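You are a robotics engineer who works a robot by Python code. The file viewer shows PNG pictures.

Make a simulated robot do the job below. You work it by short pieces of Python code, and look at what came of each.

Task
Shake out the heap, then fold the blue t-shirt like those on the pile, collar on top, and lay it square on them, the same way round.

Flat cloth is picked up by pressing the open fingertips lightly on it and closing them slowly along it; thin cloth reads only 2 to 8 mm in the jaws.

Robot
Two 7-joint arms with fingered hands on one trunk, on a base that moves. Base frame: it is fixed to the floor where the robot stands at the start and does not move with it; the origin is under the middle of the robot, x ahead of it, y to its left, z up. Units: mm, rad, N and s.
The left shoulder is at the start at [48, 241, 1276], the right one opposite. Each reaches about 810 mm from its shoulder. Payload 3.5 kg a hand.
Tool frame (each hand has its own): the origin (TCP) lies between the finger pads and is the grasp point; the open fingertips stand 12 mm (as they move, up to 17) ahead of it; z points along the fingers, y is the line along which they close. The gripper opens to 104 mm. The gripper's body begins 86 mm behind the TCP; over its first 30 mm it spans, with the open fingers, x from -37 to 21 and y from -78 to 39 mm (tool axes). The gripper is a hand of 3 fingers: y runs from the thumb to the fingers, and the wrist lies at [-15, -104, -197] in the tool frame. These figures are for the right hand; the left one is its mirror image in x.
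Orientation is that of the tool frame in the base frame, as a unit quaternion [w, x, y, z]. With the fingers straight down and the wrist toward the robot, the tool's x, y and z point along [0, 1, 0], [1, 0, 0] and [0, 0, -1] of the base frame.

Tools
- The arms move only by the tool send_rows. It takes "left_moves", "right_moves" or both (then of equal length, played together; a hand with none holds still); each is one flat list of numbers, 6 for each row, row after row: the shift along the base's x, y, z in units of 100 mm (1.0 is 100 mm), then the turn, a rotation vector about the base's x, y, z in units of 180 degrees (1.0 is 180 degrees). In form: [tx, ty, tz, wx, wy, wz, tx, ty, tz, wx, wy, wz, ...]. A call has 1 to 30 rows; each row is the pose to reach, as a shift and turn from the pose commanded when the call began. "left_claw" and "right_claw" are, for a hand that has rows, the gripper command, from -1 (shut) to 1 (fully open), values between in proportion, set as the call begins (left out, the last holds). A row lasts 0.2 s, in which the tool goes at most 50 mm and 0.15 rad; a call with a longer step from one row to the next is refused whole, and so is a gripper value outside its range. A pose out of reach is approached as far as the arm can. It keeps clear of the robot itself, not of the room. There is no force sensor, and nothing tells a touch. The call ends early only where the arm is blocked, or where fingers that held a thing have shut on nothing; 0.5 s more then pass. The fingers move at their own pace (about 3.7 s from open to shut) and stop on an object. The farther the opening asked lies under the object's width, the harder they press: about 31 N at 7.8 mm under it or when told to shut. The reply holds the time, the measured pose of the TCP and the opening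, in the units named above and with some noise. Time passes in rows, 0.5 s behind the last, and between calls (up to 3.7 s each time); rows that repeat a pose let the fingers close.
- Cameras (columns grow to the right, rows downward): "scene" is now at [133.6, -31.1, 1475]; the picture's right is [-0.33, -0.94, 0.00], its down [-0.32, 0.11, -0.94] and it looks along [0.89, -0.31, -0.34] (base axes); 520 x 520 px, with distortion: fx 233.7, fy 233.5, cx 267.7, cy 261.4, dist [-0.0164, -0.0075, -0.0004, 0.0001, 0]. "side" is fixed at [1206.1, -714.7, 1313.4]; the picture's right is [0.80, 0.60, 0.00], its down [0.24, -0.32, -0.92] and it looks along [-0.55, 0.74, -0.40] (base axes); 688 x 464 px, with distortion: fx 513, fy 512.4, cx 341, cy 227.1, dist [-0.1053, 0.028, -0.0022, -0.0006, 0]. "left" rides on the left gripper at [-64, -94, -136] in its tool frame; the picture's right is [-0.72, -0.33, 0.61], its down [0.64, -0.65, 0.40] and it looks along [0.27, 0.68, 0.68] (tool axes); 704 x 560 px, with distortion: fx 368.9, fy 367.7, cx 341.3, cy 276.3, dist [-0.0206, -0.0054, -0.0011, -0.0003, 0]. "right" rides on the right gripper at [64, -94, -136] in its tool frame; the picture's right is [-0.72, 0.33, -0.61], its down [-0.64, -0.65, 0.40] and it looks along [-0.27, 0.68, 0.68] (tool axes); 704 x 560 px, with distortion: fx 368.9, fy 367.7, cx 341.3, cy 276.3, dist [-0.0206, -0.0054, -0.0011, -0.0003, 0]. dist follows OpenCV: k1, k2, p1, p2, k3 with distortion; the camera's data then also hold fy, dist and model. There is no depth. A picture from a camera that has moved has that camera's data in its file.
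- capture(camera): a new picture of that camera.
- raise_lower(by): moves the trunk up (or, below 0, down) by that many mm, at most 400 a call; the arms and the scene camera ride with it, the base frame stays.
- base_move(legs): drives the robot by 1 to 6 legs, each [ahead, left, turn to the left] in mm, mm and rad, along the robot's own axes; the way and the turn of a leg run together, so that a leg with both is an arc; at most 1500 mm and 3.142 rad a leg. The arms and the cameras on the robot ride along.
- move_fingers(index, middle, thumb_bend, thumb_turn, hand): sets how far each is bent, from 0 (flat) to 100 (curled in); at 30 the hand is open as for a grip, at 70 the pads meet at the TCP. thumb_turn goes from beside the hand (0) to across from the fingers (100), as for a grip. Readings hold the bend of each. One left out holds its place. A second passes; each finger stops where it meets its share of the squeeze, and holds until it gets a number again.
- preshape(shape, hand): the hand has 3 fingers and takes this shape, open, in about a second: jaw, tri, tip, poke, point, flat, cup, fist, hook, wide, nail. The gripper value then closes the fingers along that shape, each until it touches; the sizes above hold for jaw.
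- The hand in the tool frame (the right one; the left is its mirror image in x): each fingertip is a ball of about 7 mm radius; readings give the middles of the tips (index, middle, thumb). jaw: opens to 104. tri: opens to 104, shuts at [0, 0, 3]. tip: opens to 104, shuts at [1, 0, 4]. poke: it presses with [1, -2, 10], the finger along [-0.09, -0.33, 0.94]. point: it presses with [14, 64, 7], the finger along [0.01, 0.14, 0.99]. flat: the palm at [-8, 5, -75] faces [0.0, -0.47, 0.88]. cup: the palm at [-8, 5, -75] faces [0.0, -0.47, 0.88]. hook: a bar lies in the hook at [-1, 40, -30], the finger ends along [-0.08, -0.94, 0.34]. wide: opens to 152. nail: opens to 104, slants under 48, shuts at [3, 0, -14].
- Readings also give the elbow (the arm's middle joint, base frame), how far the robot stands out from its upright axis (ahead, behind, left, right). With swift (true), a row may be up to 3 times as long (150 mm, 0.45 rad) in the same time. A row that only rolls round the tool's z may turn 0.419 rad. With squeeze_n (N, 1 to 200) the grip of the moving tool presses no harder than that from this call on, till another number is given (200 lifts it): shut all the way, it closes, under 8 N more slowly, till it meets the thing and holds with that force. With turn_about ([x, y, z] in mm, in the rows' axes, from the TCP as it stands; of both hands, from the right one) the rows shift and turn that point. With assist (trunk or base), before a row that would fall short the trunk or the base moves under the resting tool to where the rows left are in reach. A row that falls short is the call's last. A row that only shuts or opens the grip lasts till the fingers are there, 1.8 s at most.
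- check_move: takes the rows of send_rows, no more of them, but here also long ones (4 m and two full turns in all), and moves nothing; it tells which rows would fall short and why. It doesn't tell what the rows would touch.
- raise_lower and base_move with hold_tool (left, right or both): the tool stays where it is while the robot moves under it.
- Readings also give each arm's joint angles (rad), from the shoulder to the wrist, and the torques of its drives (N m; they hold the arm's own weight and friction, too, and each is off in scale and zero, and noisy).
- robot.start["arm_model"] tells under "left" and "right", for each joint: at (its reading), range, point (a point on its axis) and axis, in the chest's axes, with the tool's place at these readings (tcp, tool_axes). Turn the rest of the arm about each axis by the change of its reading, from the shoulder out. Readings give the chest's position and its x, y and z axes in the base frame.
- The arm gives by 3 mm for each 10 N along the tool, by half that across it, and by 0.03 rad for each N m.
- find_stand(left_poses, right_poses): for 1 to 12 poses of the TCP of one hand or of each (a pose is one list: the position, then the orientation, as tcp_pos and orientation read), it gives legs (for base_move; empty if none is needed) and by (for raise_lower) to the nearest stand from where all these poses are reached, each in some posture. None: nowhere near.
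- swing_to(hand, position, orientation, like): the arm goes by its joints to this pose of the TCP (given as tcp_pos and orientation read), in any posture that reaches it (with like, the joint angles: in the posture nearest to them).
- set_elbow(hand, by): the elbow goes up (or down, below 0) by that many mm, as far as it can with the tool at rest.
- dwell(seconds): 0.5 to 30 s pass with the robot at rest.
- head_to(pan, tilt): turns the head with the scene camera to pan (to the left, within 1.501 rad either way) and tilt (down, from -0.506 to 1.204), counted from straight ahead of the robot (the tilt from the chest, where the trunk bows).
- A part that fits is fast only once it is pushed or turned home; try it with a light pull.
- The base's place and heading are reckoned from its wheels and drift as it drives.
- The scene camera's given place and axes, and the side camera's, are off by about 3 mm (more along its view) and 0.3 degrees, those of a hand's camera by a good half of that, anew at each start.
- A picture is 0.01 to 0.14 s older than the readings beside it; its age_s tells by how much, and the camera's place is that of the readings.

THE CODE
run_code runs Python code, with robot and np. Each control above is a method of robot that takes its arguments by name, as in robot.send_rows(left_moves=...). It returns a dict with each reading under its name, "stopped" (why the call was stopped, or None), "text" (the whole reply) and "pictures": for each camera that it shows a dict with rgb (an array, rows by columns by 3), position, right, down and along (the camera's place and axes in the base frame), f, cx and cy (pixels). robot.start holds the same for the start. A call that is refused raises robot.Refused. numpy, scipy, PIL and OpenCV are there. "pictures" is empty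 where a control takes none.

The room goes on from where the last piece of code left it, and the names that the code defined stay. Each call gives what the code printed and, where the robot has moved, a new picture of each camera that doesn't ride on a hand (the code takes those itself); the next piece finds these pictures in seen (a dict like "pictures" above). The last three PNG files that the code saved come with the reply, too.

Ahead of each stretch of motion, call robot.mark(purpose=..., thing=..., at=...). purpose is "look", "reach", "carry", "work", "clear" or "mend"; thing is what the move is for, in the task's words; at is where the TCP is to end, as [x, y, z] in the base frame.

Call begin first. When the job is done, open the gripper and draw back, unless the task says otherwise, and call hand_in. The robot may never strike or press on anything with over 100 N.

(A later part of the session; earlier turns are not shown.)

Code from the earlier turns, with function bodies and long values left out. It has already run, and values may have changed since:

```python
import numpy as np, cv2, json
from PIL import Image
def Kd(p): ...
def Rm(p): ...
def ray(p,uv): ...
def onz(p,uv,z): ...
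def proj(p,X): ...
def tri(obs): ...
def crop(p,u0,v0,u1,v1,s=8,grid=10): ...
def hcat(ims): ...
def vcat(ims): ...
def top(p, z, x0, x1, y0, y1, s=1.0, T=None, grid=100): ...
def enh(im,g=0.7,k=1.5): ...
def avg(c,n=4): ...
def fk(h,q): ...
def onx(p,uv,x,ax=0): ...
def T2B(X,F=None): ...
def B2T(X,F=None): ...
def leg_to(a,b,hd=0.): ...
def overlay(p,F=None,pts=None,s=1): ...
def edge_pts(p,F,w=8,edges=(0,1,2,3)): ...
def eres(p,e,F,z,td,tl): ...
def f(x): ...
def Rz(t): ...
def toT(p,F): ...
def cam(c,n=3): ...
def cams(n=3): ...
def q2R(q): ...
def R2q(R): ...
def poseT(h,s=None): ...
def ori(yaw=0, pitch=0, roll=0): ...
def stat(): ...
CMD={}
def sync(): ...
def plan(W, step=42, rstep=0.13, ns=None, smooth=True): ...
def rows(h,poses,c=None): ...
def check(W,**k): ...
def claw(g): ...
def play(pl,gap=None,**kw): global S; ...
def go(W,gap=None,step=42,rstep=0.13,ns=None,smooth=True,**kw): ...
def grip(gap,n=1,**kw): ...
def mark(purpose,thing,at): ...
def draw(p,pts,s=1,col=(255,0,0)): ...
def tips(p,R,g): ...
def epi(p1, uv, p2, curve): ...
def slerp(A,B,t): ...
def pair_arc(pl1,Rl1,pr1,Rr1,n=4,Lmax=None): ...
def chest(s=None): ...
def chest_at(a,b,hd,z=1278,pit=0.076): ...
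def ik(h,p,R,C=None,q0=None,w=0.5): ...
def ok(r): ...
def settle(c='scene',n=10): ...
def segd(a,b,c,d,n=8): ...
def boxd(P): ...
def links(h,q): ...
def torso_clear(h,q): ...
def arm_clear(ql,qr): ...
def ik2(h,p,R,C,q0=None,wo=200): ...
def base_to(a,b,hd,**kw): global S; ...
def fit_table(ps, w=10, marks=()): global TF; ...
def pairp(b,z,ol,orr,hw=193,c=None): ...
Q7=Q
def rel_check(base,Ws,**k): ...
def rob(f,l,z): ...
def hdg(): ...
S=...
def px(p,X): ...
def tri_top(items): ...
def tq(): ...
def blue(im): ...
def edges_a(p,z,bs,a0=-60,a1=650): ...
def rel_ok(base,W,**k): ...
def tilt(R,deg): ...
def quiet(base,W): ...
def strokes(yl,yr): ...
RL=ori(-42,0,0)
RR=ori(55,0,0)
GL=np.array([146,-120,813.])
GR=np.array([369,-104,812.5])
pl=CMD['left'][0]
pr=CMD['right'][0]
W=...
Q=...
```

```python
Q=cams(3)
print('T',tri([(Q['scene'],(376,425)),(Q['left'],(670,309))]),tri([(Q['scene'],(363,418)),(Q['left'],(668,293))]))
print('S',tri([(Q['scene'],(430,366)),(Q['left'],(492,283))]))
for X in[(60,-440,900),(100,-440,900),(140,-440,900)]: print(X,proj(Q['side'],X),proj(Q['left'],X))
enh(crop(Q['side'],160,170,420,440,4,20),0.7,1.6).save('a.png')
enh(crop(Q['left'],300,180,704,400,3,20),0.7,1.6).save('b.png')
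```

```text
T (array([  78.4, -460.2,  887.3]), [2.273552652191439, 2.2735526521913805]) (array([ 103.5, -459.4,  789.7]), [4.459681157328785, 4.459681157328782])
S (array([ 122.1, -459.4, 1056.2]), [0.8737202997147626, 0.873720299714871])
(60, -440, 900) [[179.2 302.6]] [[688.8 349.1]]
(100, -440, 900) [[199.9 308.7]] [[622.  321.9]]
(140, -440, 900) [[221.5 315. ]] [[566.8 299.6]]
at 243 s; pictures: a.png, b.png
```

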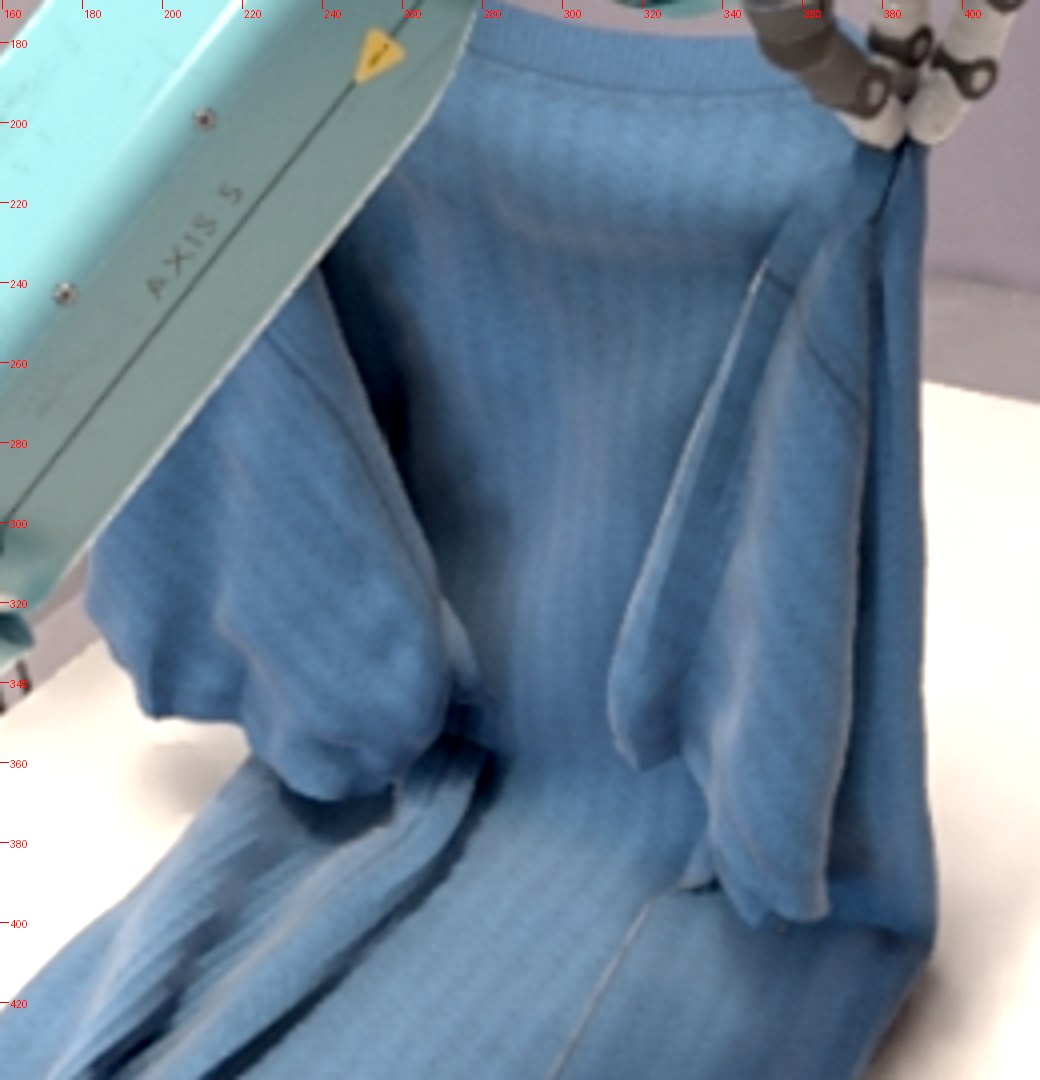

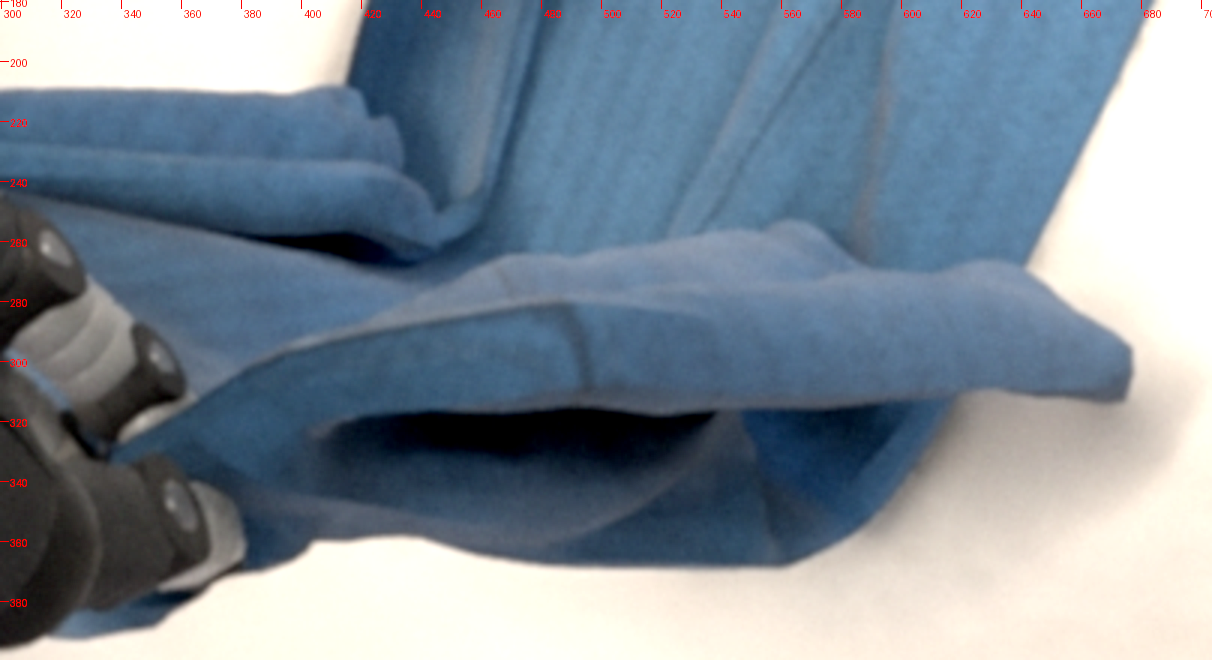

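```python
mark('work','fold the t-shirt in half, collar on top',(376,-735,840))
base_to(-218,-885,42,hold_tool='both')
Q=cams(1); fit_table([Q['scene']['raw']],w=14); stat()
for yl in(70,60,50):
    W={'left':[((152,-418,1110),tilt(ori(yl,0,0),24))],'right':[((374,-414,1114),None)]}
    if ok(check(W)):
        go(W); break
stat(); Q=cams(2)
enh(crop(Q['side'],160,150,420,440,3,20),0.7,1.6).save('a.png')
enh(crop(Q['scene'],100,130,400,430,3,20),0.7,1.6).save('b.png')
enh(Image.fromarray(Q['left']['rgb']),0.7,1.5).save('c.png')
```

```text
leg [-282.285, -340.151, 0.105]
table [418.2 100.3 245. ] n [[32, 26, 0, 43]] med 0.17 base shift [ 3.8 -7.4] dth 0.24
t 252.0 stopped None base [-216.1 -885.7] 41.8 chest [-182.3 -854.4 1206.1] pitch 0.071 -0.127
left [ 148.3 -416.8 1109.5] z [-0.0, 0.4, -0.91] y [0.93, -0.34, -0.15] gap 0.0 q [2.04, 0.52, -1.7, 1.56, 1.55, -1.08, -0.14] tq [14.83, 1.77, 6.77, -1.68, 0.12, 0.31, 0.11] elb [-217.4 -394.3 1292. ]
right [ 373.1 -411.5 1115.4] z [-0.01, 0.5, -0.87] y [0.42, 0.79, 0.45] gap 0.0 q [1.4, 0.07, -0.54, 0.87, 0.79, -0.89, 0.05] tq [16.65, -0.18, 3.25, 4.22, 0.0, 0.91, 0.08] elb [ 217.7 -826.8 1138. ]
13 rows: every row is in reach
left fingertips at the last pose, as now bent (base frame): [[674.0, -260.0, 1109.0], [656.0, -265.0, 1107.0], [668.0, -271.0, 1106.0]]
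right fingertips at the last pose, as now bent (base frame): [[875.0, -207.0, 1112.0], [891.0, -213.0, 1109.0], [878.0, -219.0, 1107.0]]
t 255.7 stopped None base [-216.1 -885.7] 41.8 chest [-182.2 -854.5 1205.5] pitch 0.071 -0.128
left [ 152.6 -419.3 1110. ] z [0.01, 0.4, -0.91] y [0.34, 0.86, 0.38] gap 0.0 q [2.01, 0.21, -1.79, 1.63, 0.9, -1.81, 1.76] tq [14.02, 2.64, 5.28, -2.01, -0.22, -1.01, 0.05] elb [-137.1 -444.3 1290. ]
right [ 372.5 -413.5 1114.5] z [-0.01, 0.5, -0.87] y [0.42, 0.79, 0.45] gap 0.0 q [1.39, 0.08, -0.54, 0.89, 0.79, -0.9, 0.05] tq [15.68, 2.6, 3.51, 4.02, -0.46, 0.95, -0.01] elb [ 218.2 -829.  1135. ]
at 257 s; pictures: scene, side, a.png, b.png, c.png
```

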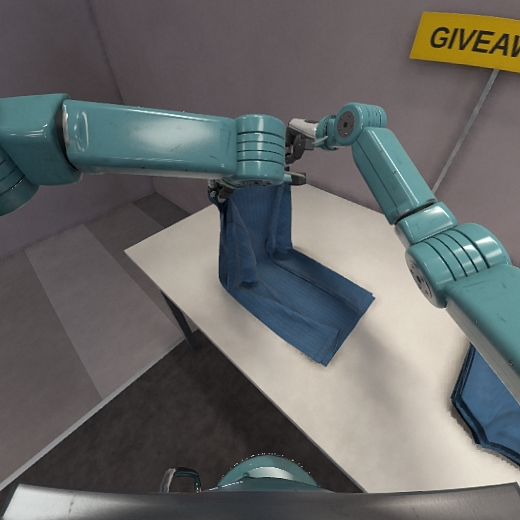

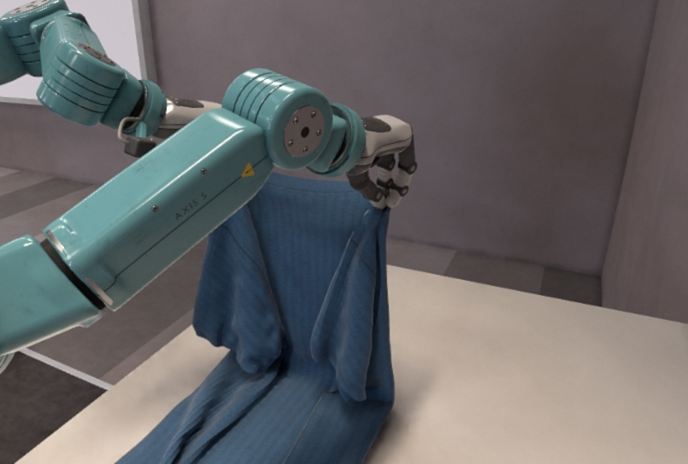

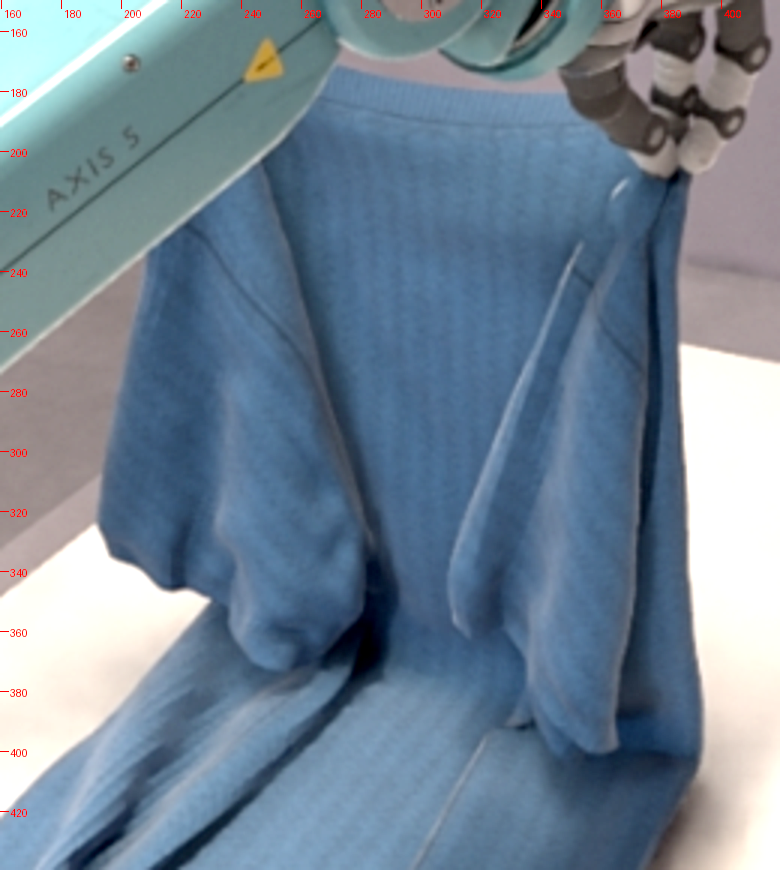

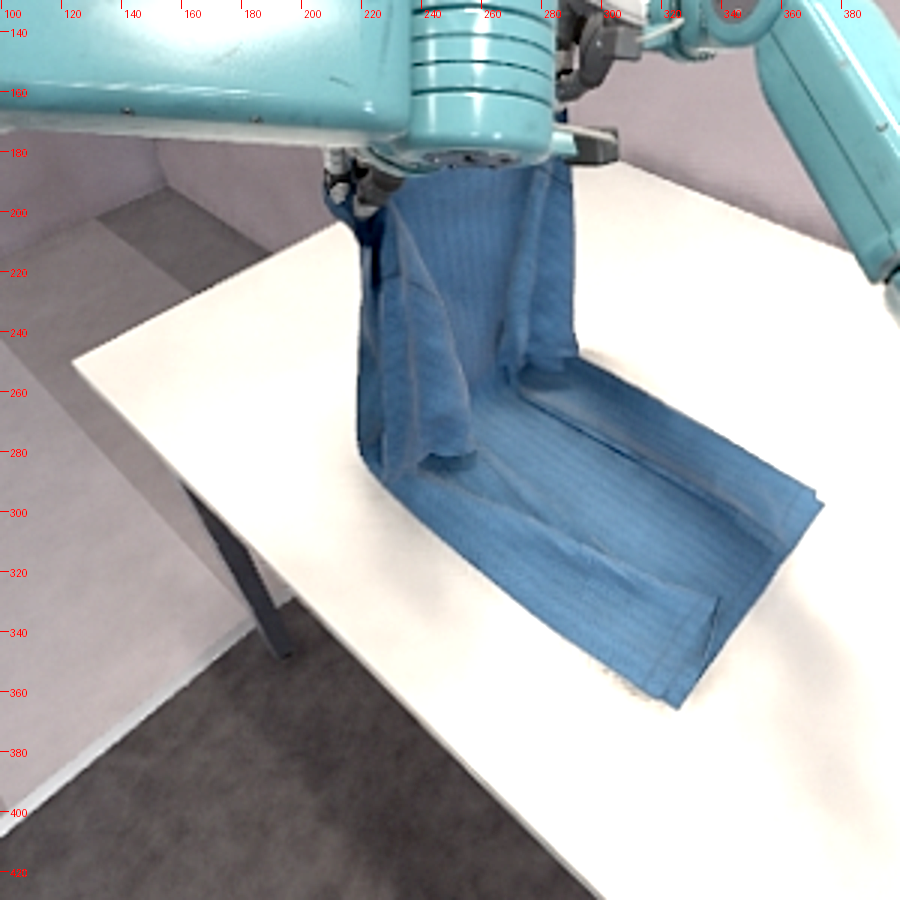

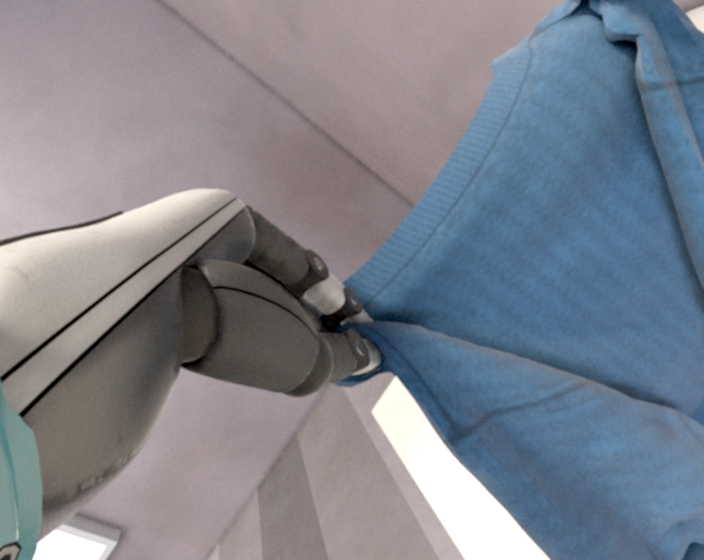

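```python
print('T',tri([(Q['scene'],(229,288.5)),(Q['side'],(196,334))]))
print('T2',tri([(Q['scene'],(237,286)),(Q['side'],(217,346))]))
print('S',tri([(Q['scene'],(227,222)),(Q['left'],(452,443))]))
print('M',tri([(Q['scene'],(252,281)),(Q['side'],(256,373))]))
for uv in[(326.5,366),(374,297.5),(220,281),(293,247)]: print(onz(Q['scene'],uv,804))
for ym,ye in((60,30),(50,10)):
    S2={'left':[((178,-470,1062),tilt(ori(72,0,0),24)),((172,-540,1000),tilt(ori(ym,0,0),28)),((152,-725,842),tilt(ori(ye,0,0),42))],'right':[((398,-465,1066),tilt(ori(68,0,0),32)),((394,-540,1004),tilt(ori(72,0,0),38)),((376,-735,842),tilt(ori(80,0,0),48))]}
    check(S2)
```

```text
T (array([ 106.6, -460.9,  871.2]), [1.8667787725365623, 1.866778772536562])
T2 (array([ 136.5, -455.2,  852.4]), [0.7945071326394111, 0.7945071326394897])
S (array([ 143.6, -445.9, 1058. ]), [1.0944013429807786, 1.0944013429808555])
M (array([ 197.4, -449.8,  817.1]), [2.7370040379907907, 2.737004037990768])
[ 136.5 -752.7  804. ]
[ 394.6 -751.7  804. ]
[ 137.4 -371.6  804. ]
[ 410.3 -444.1  804. ]
12 rows: left hand would fall short: row 12 (row 12: the arm would meet the robot's body; short by 20.0 mm and 0.052 rad; no clear posture reaches the last pose from here; it does with the base -71.0 mm ahead and -71.0 to the left; it does with the tool turned by [-0.017, -0.192, -0.175] rad about the base axes; with assist the robot looks for a place from which the rows are in reach)
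left fingertips at the last pose, as now bent (base frame): [[751.0, -562.0, 838.0], [736.0, -557.0, 845.0], [740.0, -567.0, 838.0]]
right fingertips at the last pose, as now bent (base frame): [[955.0, -519.0, 841.0], [971.0, -520.0, 838.0], [960.0, -527.0, 832.0]]
13 rows: every row is in reach
left fingertips at the last pose, as now bent (base frame): [[751.0, -565.0, 836.0], [739.0, -555.0, 846.0], [739.0, -566.0, 839.0]]
right fingertips at the last pose, as now bent (base frame): [[955.0, -519.0, 841.0], [971.0, -520.0, 838.0], [960.0, -527.0, 832.0]]
at 261 s; pictures: scene, side
```

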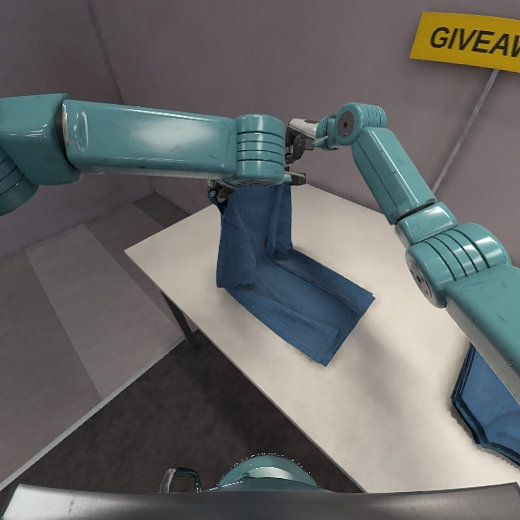

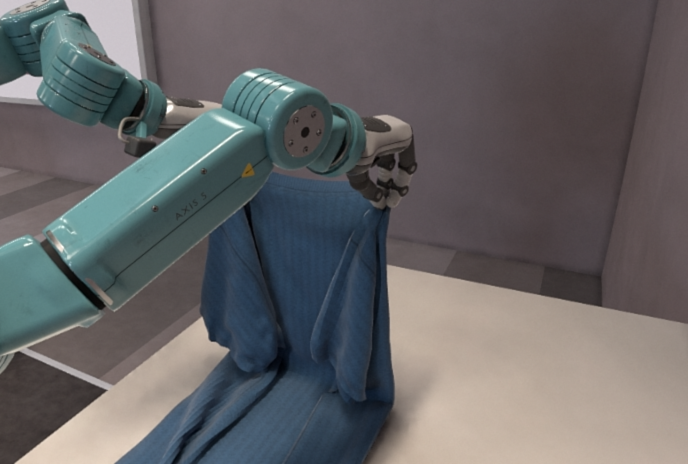

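```python
settle('side'); Q=cams(2)
a=enh(crop(Q['side'],160,150,420,440,2,20),0.7,1.6); b=enh(crop(Q['scene'],180,170,325,315,4,20),0.7,1.6); hcat([a,b]).save('a.png')
W={'left':[((170,-470,1060),tilt(ori(74,0,0),26)),((168,-540,998),tilt(ori(62,0,0),30))],'right':[((390,-466,1062),tilt(ori(68,0,0),32)),((389,-540,1000),tilt(ori(72,0,0),38))]}
if ok(check(W,step=24)):
    go(W,step=24); Q=cams(2)
    enh(crop(Q['scene'],180,170,400,390,4,20),0.7,1.6).save('b.png')
    enh(Image.fromarray(Q['left']['rgb']),0.7,1.5).save('c.png')
```

```text
9 rows: every row is in reach
left fingertips at the last pose, as now bent (base frame): [[721.0, -376.0, 997.0], [702.0, -377.0, 997.0], [713.0, -385.0, 994.0]]
right fingertips at the last pose, as now bent (base frame): [[920.0, -326.0, 999.0], [936.0, -330.0, 996.0], [924.0, -337.0, 992.0]]
at 267 s; pictures: scene, side, a.png, b.png, c.png
```

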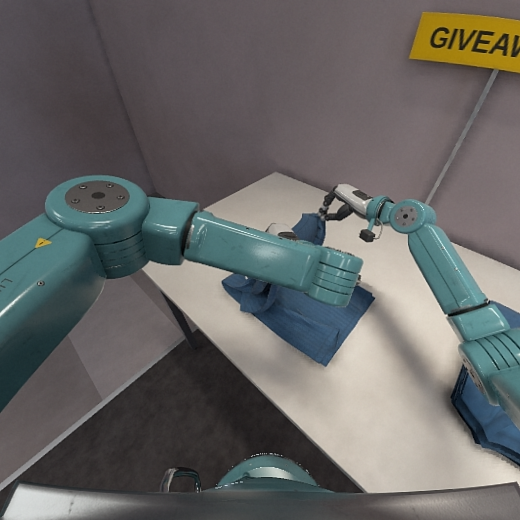

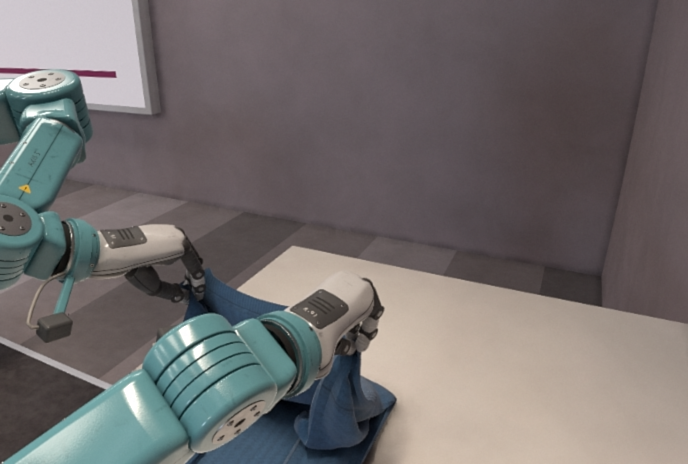

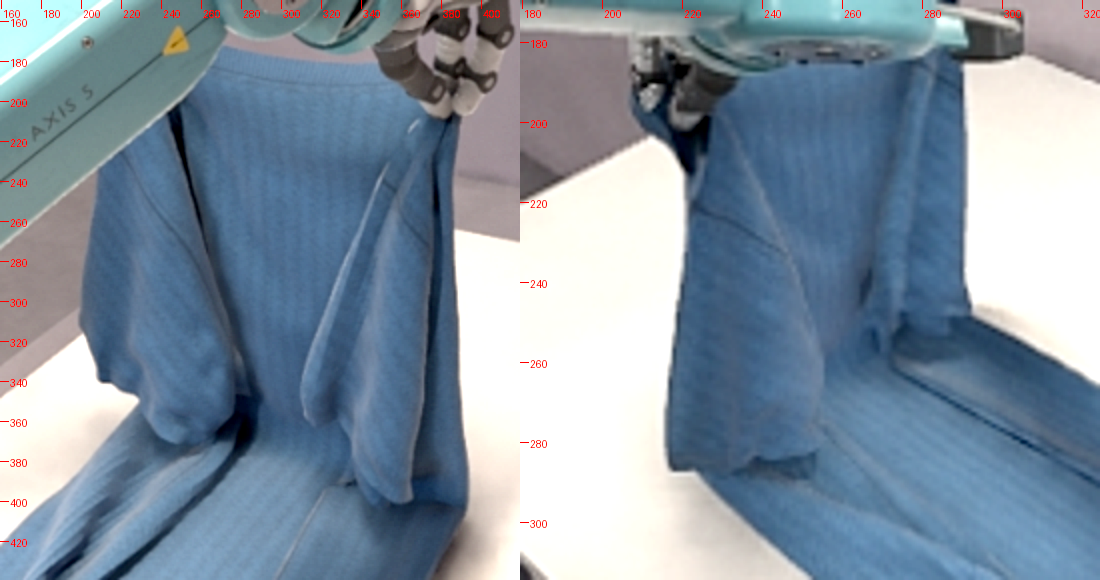

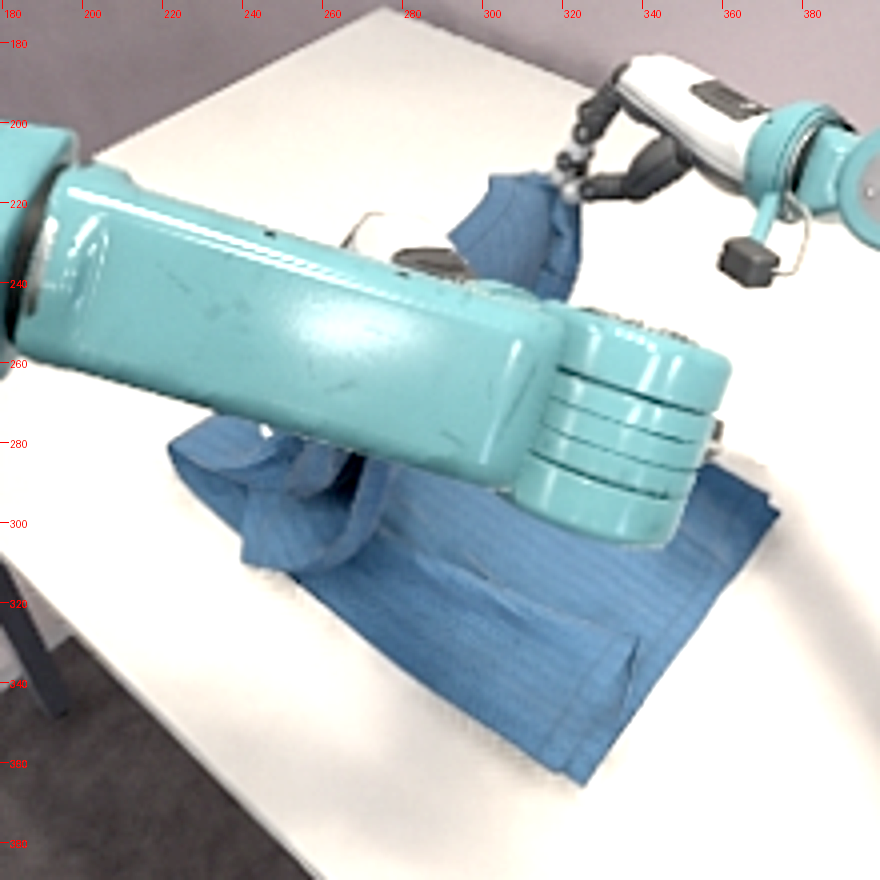

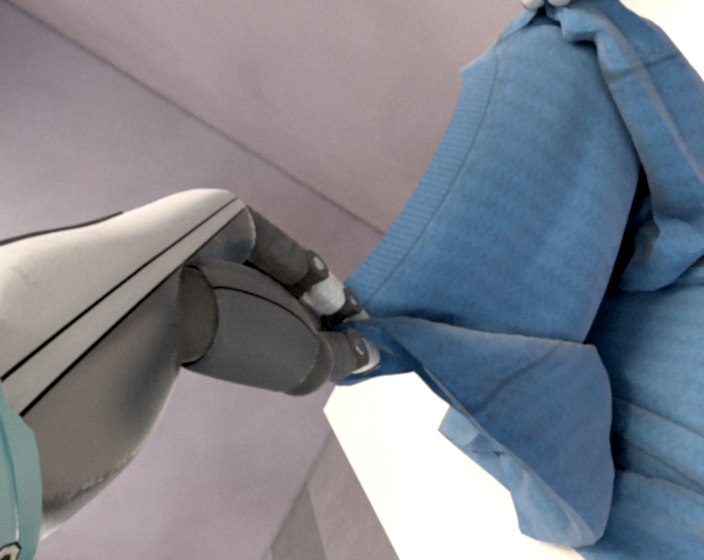

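```python
W={'left':[((160,-630,920),tilt(ori(42,0,0),36)),((154,-712,838),tilt(ori(15,0,0),44))],'right':[((382,-636,920),tilt(ori(76,0,0),46)),((376,-724,834),tilt(ori(80,0,0),54))]}
if ok(check(W,step=24)):
    go(W,step=24); stat(); Q=cams(2)
    enh(top(Q['scene'],822,30,500,-900,-300,1.8,grid=50),0.7,1.4).save('a.png')
    hcat([enh(Image.fromarray(Q[c]['rgb']),0.7,1.5) for c in('left','right')]).save('c.png')
```

```text
12 rows: every row is in reach
left fingertips at the last pose, as now bent (base frame): [[750.0, -551.0, 833.0], [737.0, -543.0, 842.0], [738.0, -554.0, 834.0]]
right fingertips at the last pose, as now bent (base frame): [[952.0, -508.0, 833.0], [968.0, -510.0, 829.0], [957.0, -516.0, 824.0]]
STOPPED  [7.59, 5.93, 2.66, 3.61, 0.72, 0.16, 0.06]
right_elbow: [800.0, -897.0, 935.0]
left joints allow a turn about the tool's z of: [1.745, -0.175]
right joints allow a turn about the tool's z of: [0.698, -1.745]
trunk travel left (down, up): [-300.0, 454.0]
robot x, y, heading: [423.3, -811.5, 0.974]
stands out: [570.0, 240.0, 310.0, 490.0]
chest position: [447.5, -773.4, 1206.1]
chest axes: [[0.5549, 0.8222, -0.1265], [-0.8289, 0.5594, -0.0007], [0.0702, 0.1053, 0.992]]
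head pan, tilt: [-0.002, 0.801]
stopped in row 12 (right hand): the arm was blocked; the commanded pose is now the measured one
t 269.9 stopped stopped in row 12 (right hand): the arm was blocked; the commanded pose is now the measured one base [-216.2 -885.8] 41.8 chest [-183.5 -854.7 1206.1] pitch 0.07 -0.127
left [ 154.  -708.5  842. ] z [-0.01, 0.69, -0.72] y [0.96, 0.21, 0.19] gap 0.0 q [1.12, -0.38, -1.94, 1.38, 0.1, -1.88, 1.16] tq [8.96, -3.31, 5.13, 1.64, -0.16, -0.37, 0.09] elb [ -72.8 -616.  1048. ]
right [ 376.4 -720.2  841.1] z [0.01, 0.81, -0.58] y [0.17, 0.57, 0.8] gap 0.0 q [0.3, 0.4, 0.11, 1.19, 2.06, -0.99, -1.62] tq [7.59, 5.93, 2.66, 3.61, 0.72, 0.16, 0.06] elb [  128.5 -1060.1   935. ]
at 270 s; pictures: scene, side, a.png, c.png
```

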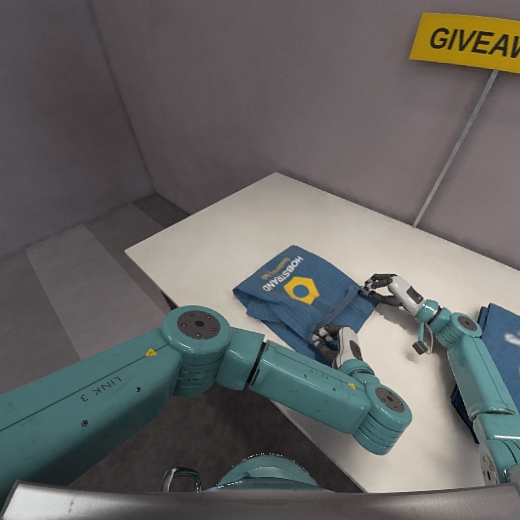

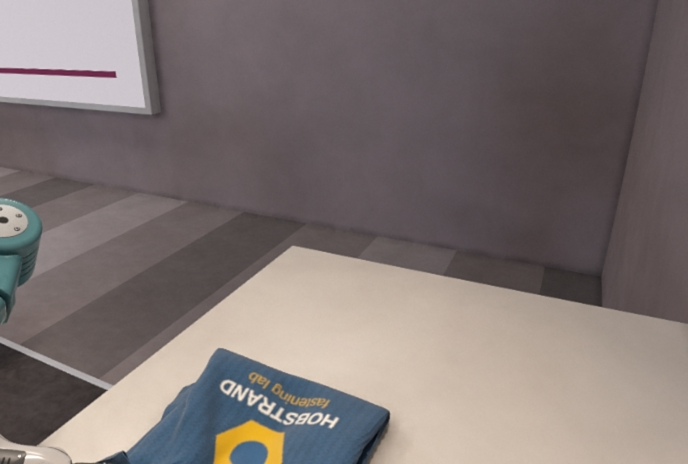

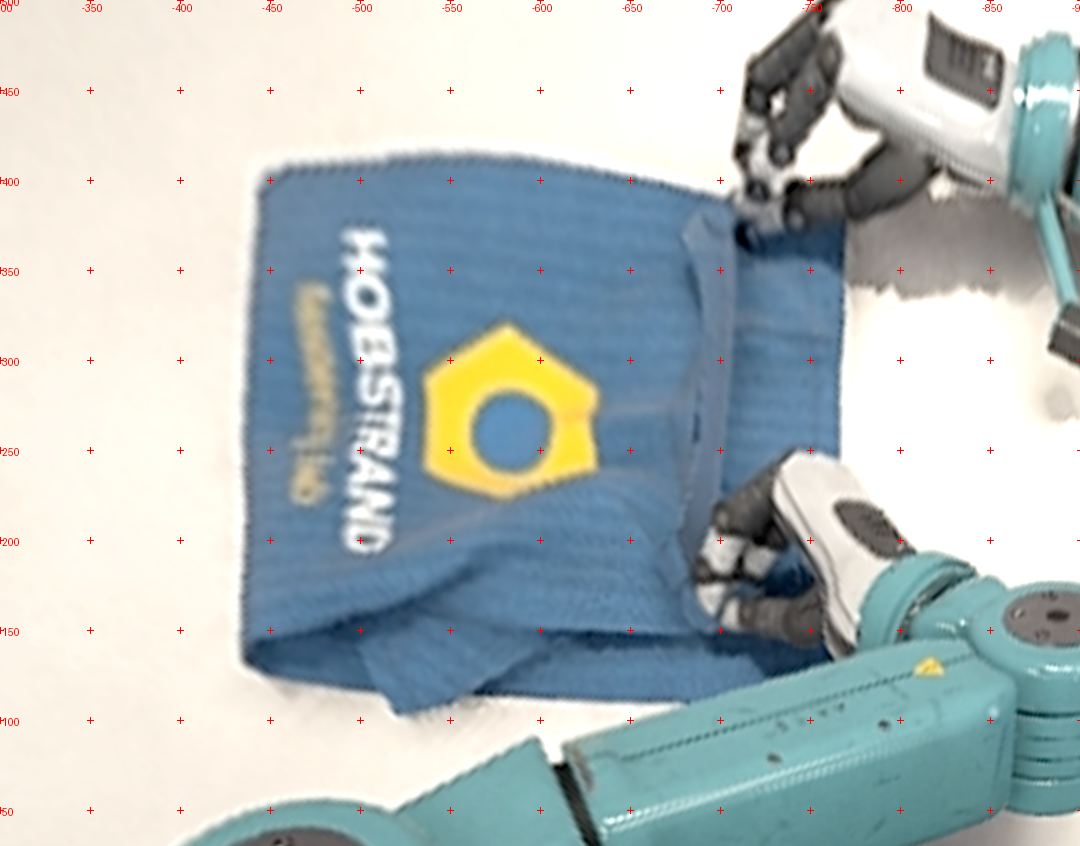

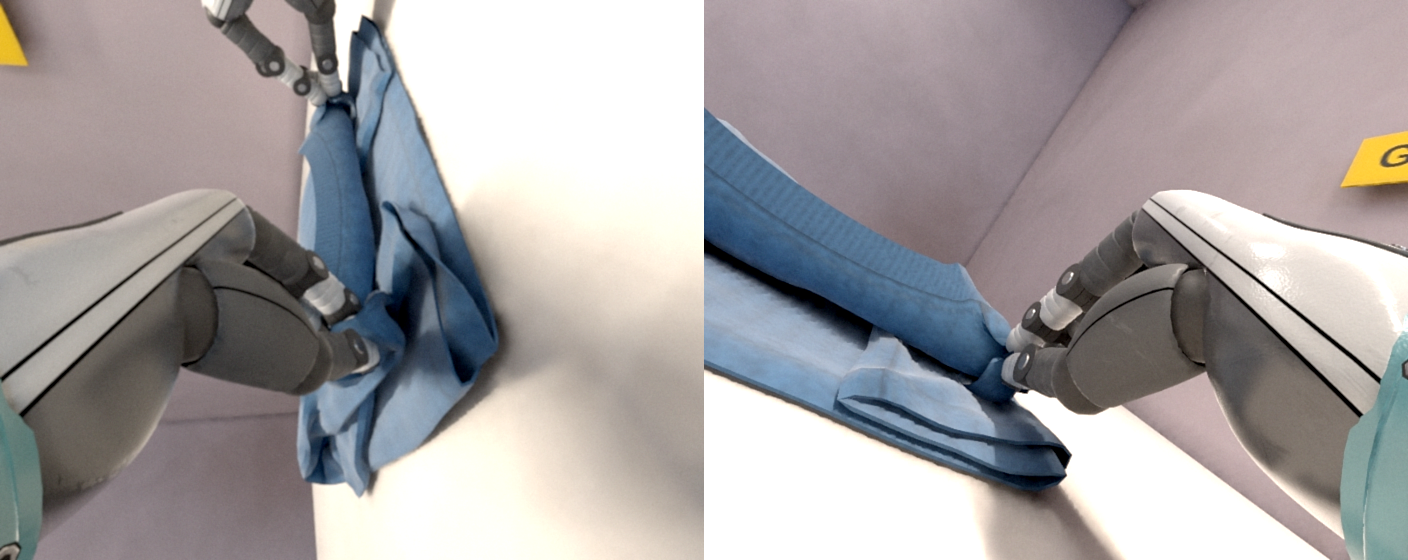

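```python
W={'left':[((145,-724,836),tilt(ori(12,0,0),42))],'right':[((371,-736,838),tilt(ori(80,0,0),36))]}
if ok(check(W,step=8)):
    mark('work','fold the t-shirt in half, collar on top',(371,-736,838))
    go(W,step=8); stat(); Q=cams(2)
    enh(top(Q['scene'],822,30,500,-900,-300,1.6,grid=50),0.7,1.4).save('a.png')
    hcat([top(Q7['scene'],853,150,620,-1330,-930,1.5,grid=50),top(Q['scene'],853,150,620,-1330,-930,1.5,grid=50)]).save('b.png')
    hcat([enh(Image.fromarray(Q[c]['rgb']),0.7,1.5) for c in('left','right')]).save('c.png')
```

```text
3 rows: every row is in reach
left fingertips at the last pose, as now bent (base frame): [[745.0, -565.0, 830.0], [732.0, -555.0, 840.0], [733.0, -567.0, 833.0]]
right fingertips at the last pose, as now bent (base frame): [[951.0, -521.0, 836.0], [967.0, -524.0, 833.0], [956.0, -531.0, 829.0]]
t 271.0 stopped None base [-216.1 -885.7] 41.8 chest [-182.2 -854.5 1205.9] pitch 0.071 -0.128
left [ 146.  -723.9  835.5] z [0.0, 0.67, -0.74] y [0.98, 0.15, 0.14] gap 0.0 q [1.06, -0.35, -1.9, 1.43, 0.04, -1.86, 1.07] tq [8.14, -4.17, 4.97, 2.07, -0.06, -0.37, 0.07] elb [ -81.8 -614.8 1033. ]
right [ 371.4 -736.   837.6] z [-0.0, 0.59, -0.81] y [0.17, 0.8, 0.58] gap 0.0 q [0.24, 0.62, -0.08, 1.47, 1.76, -0.77, -1.15] tq [6.79, 7.26, 4.78, 3.74, 0.48, 0.38, -0.04] elb [  151.5 -1112.2   962. ]
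at 271 s; pictures: scene, side, a.png, b.png, c.png
```

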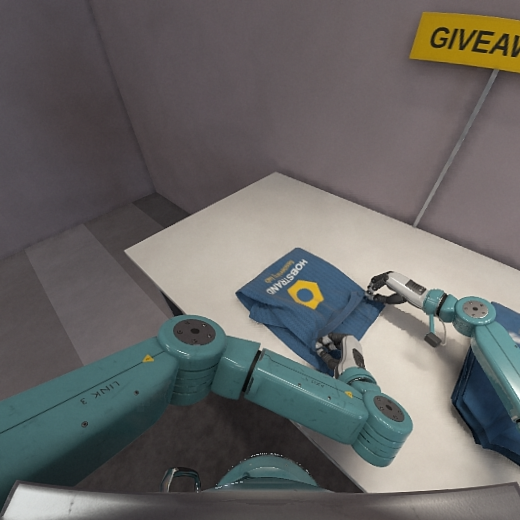

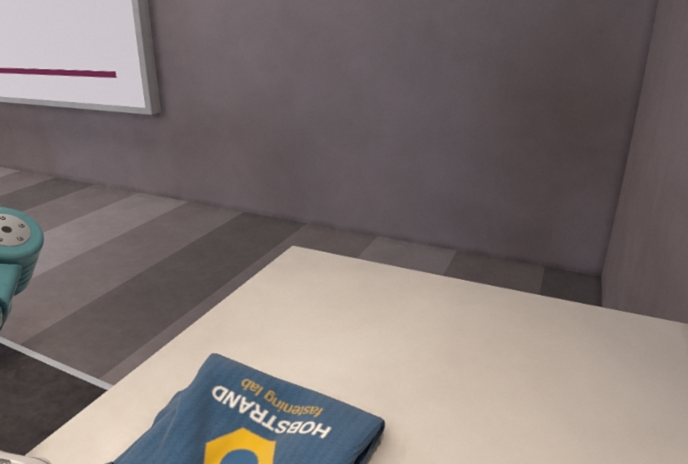

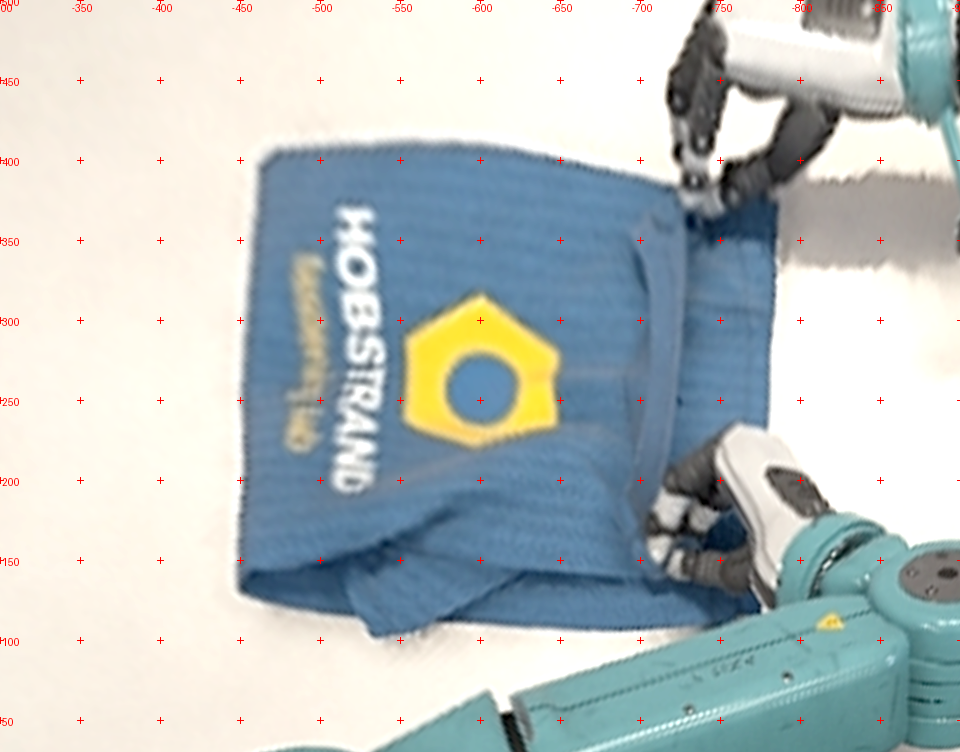

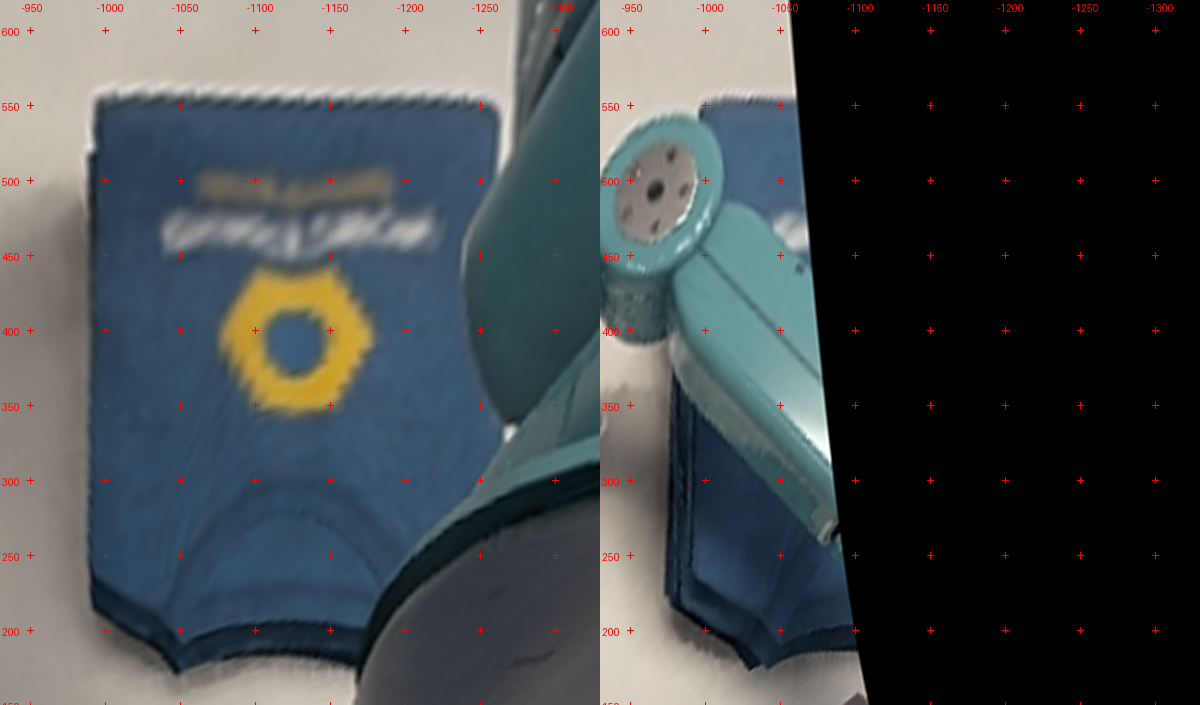

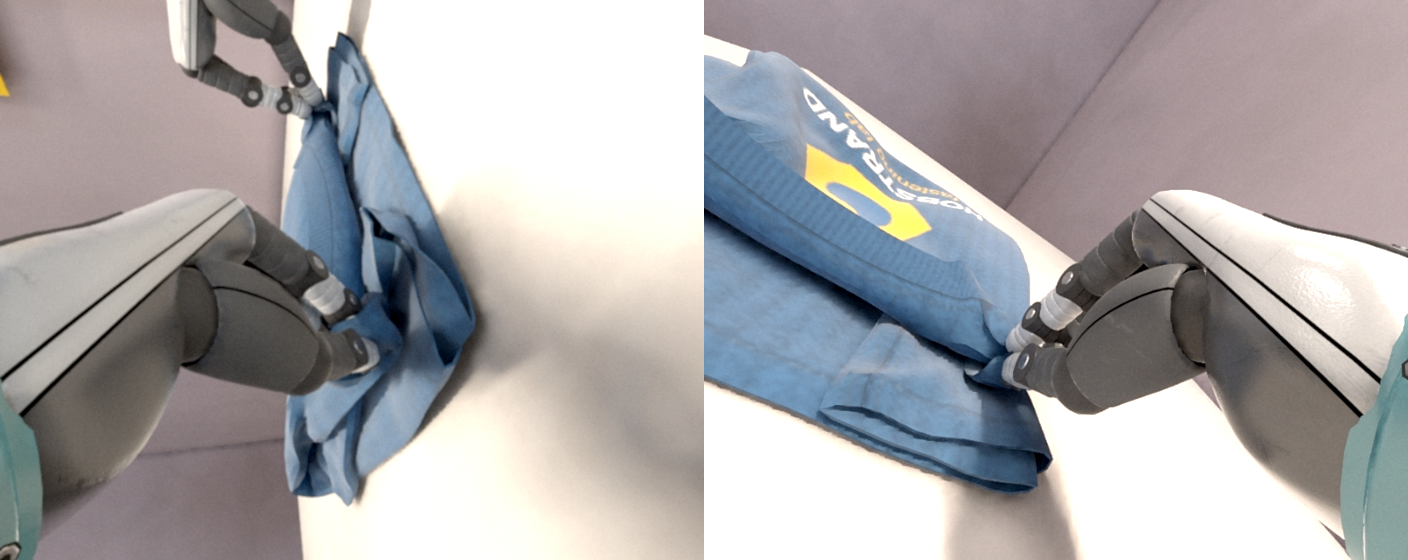

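```python
pl,Rl=CMD['left'];pr,Rr=CMD['right']
W={'left':[(pl+[-4,-24,14],Rl),((110,-770,915),ori(25,5,0))],'right':[(pr+[0,-24,16],Rr),((395,-780,915),ori(88,8,0))]}
if ok(check(W,step=[13,30])):
    mark('clear','the t-shirt\'s shoulders',W['right'][1][0])
    play({h:[(CMD[h][0]+[0,0,z],CMD[h][1]) for z in(1,2,3,3)] for h in CMD},gap={'left':20,'right':20})
    go(W,step=[13,30],gap={'left':50,'right':50}); stat(); Q=cams(2); Q13=Q
    enh(top(Q['scene'],822,30,500,-900,-300,1.6,grid=50),0.7,1.4).save('a.png')
    hcat([enh(Image.fromarray(Q[c]['rgb']),0.7,1.5) for c in('left','right')]).save('c.png')
```

```text
9 rows: left hand would fall short: row 7, 8, 9 (row 7: the arm would meet the robot's body; short by 7.0 mm and 0.07 rad; the last pose is in reach with the trunk moved by 100.0 mm; with assist the robot looks for a place from which the rows are in reach)
left fingertips at the last pose, as now bent (base frame): [[723.0, -619.0, 912.0], [708.0, -610.0, 910.0], [711.0, -622.0, 912.0]]
right fingertips at the last pose, as now bent (base frame): [[985.0, -560.0, 911.0], [1002.0, -561.0, 912.0], [993.0, -571.0, 910.0]]
at 271 s; pictures: scene, side
```

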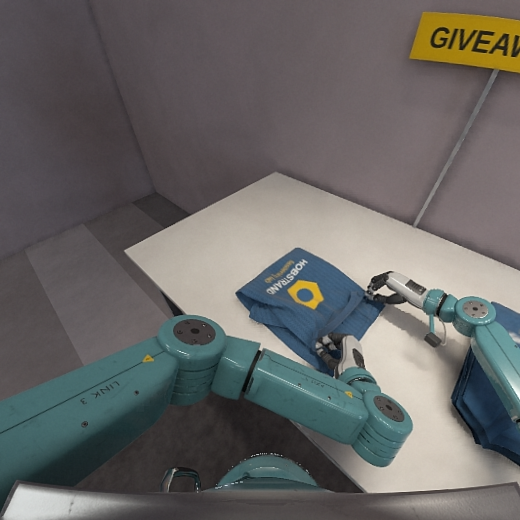

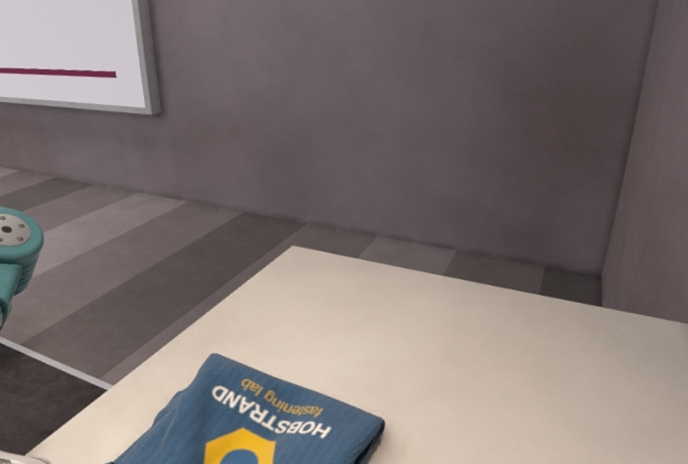

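```python
W={'left':[(pl+[-2,-22,16],Rl),((140,-725,895),tilt(ori(15,0,0),22)),((115,-610,935),ori(35,4,0))],'right':[(pr+[0,-24,16],Rr),((378,-745,895),tilt(ori(84,0,0),22)),((400,-610,935),ori(90,6,0))]}
if ok(check(W,step=[13,28,38])):
    mark('clear','the t-shirt\'s shoulders',W['right'][1][0])
    play({h:[(CMD[h][0]+[0,0,z],CMD[h][1]) for z in(1,2,3,3)] for h in CMD},gap={'left':20,'right':20})
    go(W,step=[13,28,38],gap={'left':50,'right':50})
    mark('reach','the folded t-shirt',(375,-760,815))
    base_to(-225,-1075,42)
    Q=cams(1); fit_table([Q['scene']['raw']],w=14); stat(); Q=cams(2); Q13=Q
    enh(top(Q['scene'],822,30,500,-900,-300,1.6,grid=50),0.7,1.4).save('a.png')
    hcat([enh(Image.fromarray(Q[c]['rgb']),0.7,1.5) for c in('left','right')]).save('c.png')
```

```text
10 rows: every row is in reach
left fingertips at the last pose, as now bent (base frame): [[689.0, -461.0, 931.0], [672.0, -454.0, 930.0], [678.0, -466.0, 932.0]]
right fingertips at the last pose, as now bent (base frame): [[949.0, -394.0, 931.0], [965.0, -395.0, 932.0], [957.0, -405.0, 930.0]]
leg [-132.915, -134.926, 0.004]
table [416.8 102.3 246.7] n [[66, 39, 0, 44]] med 0.03 base shift [-1.  -1.9] dth 0.1
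t 276.7 stopped None base [ -226.  -1075.5] 42.4 chest [ -190.5 -1042.1  1206.1] pitch 0.071 -0.127
left [ 106.2 -796.   934.9] z [0.07, 0.05, -1.0] y [0.82, 0.57, 0.08] gap 49.1 q [1.0, 0.19, -1.22, 2.07, 0.24, -1.85, 1.21] tq [10.45, -0.57, 5.1, 2.22, -0.33, 0.31, 0.09] elb [-183.7 -668.7 1017. ]
right [ 391.2 -794.7  934.9] z [-0.0, 0.11, -0.99] y [-0.0, 0.99, 0.11] gap 48.6 q [1.09, 0.49, -0.61, 1.16, 1.2, -1.2, -0.57] tq [13.71, 2.49, 4.4, 3.36, 0.48, 0.5, 0.09] elb [  247.7 -1142.4  1065. ]
at 277 s; pictures: scene, side, a.png, c.png
```

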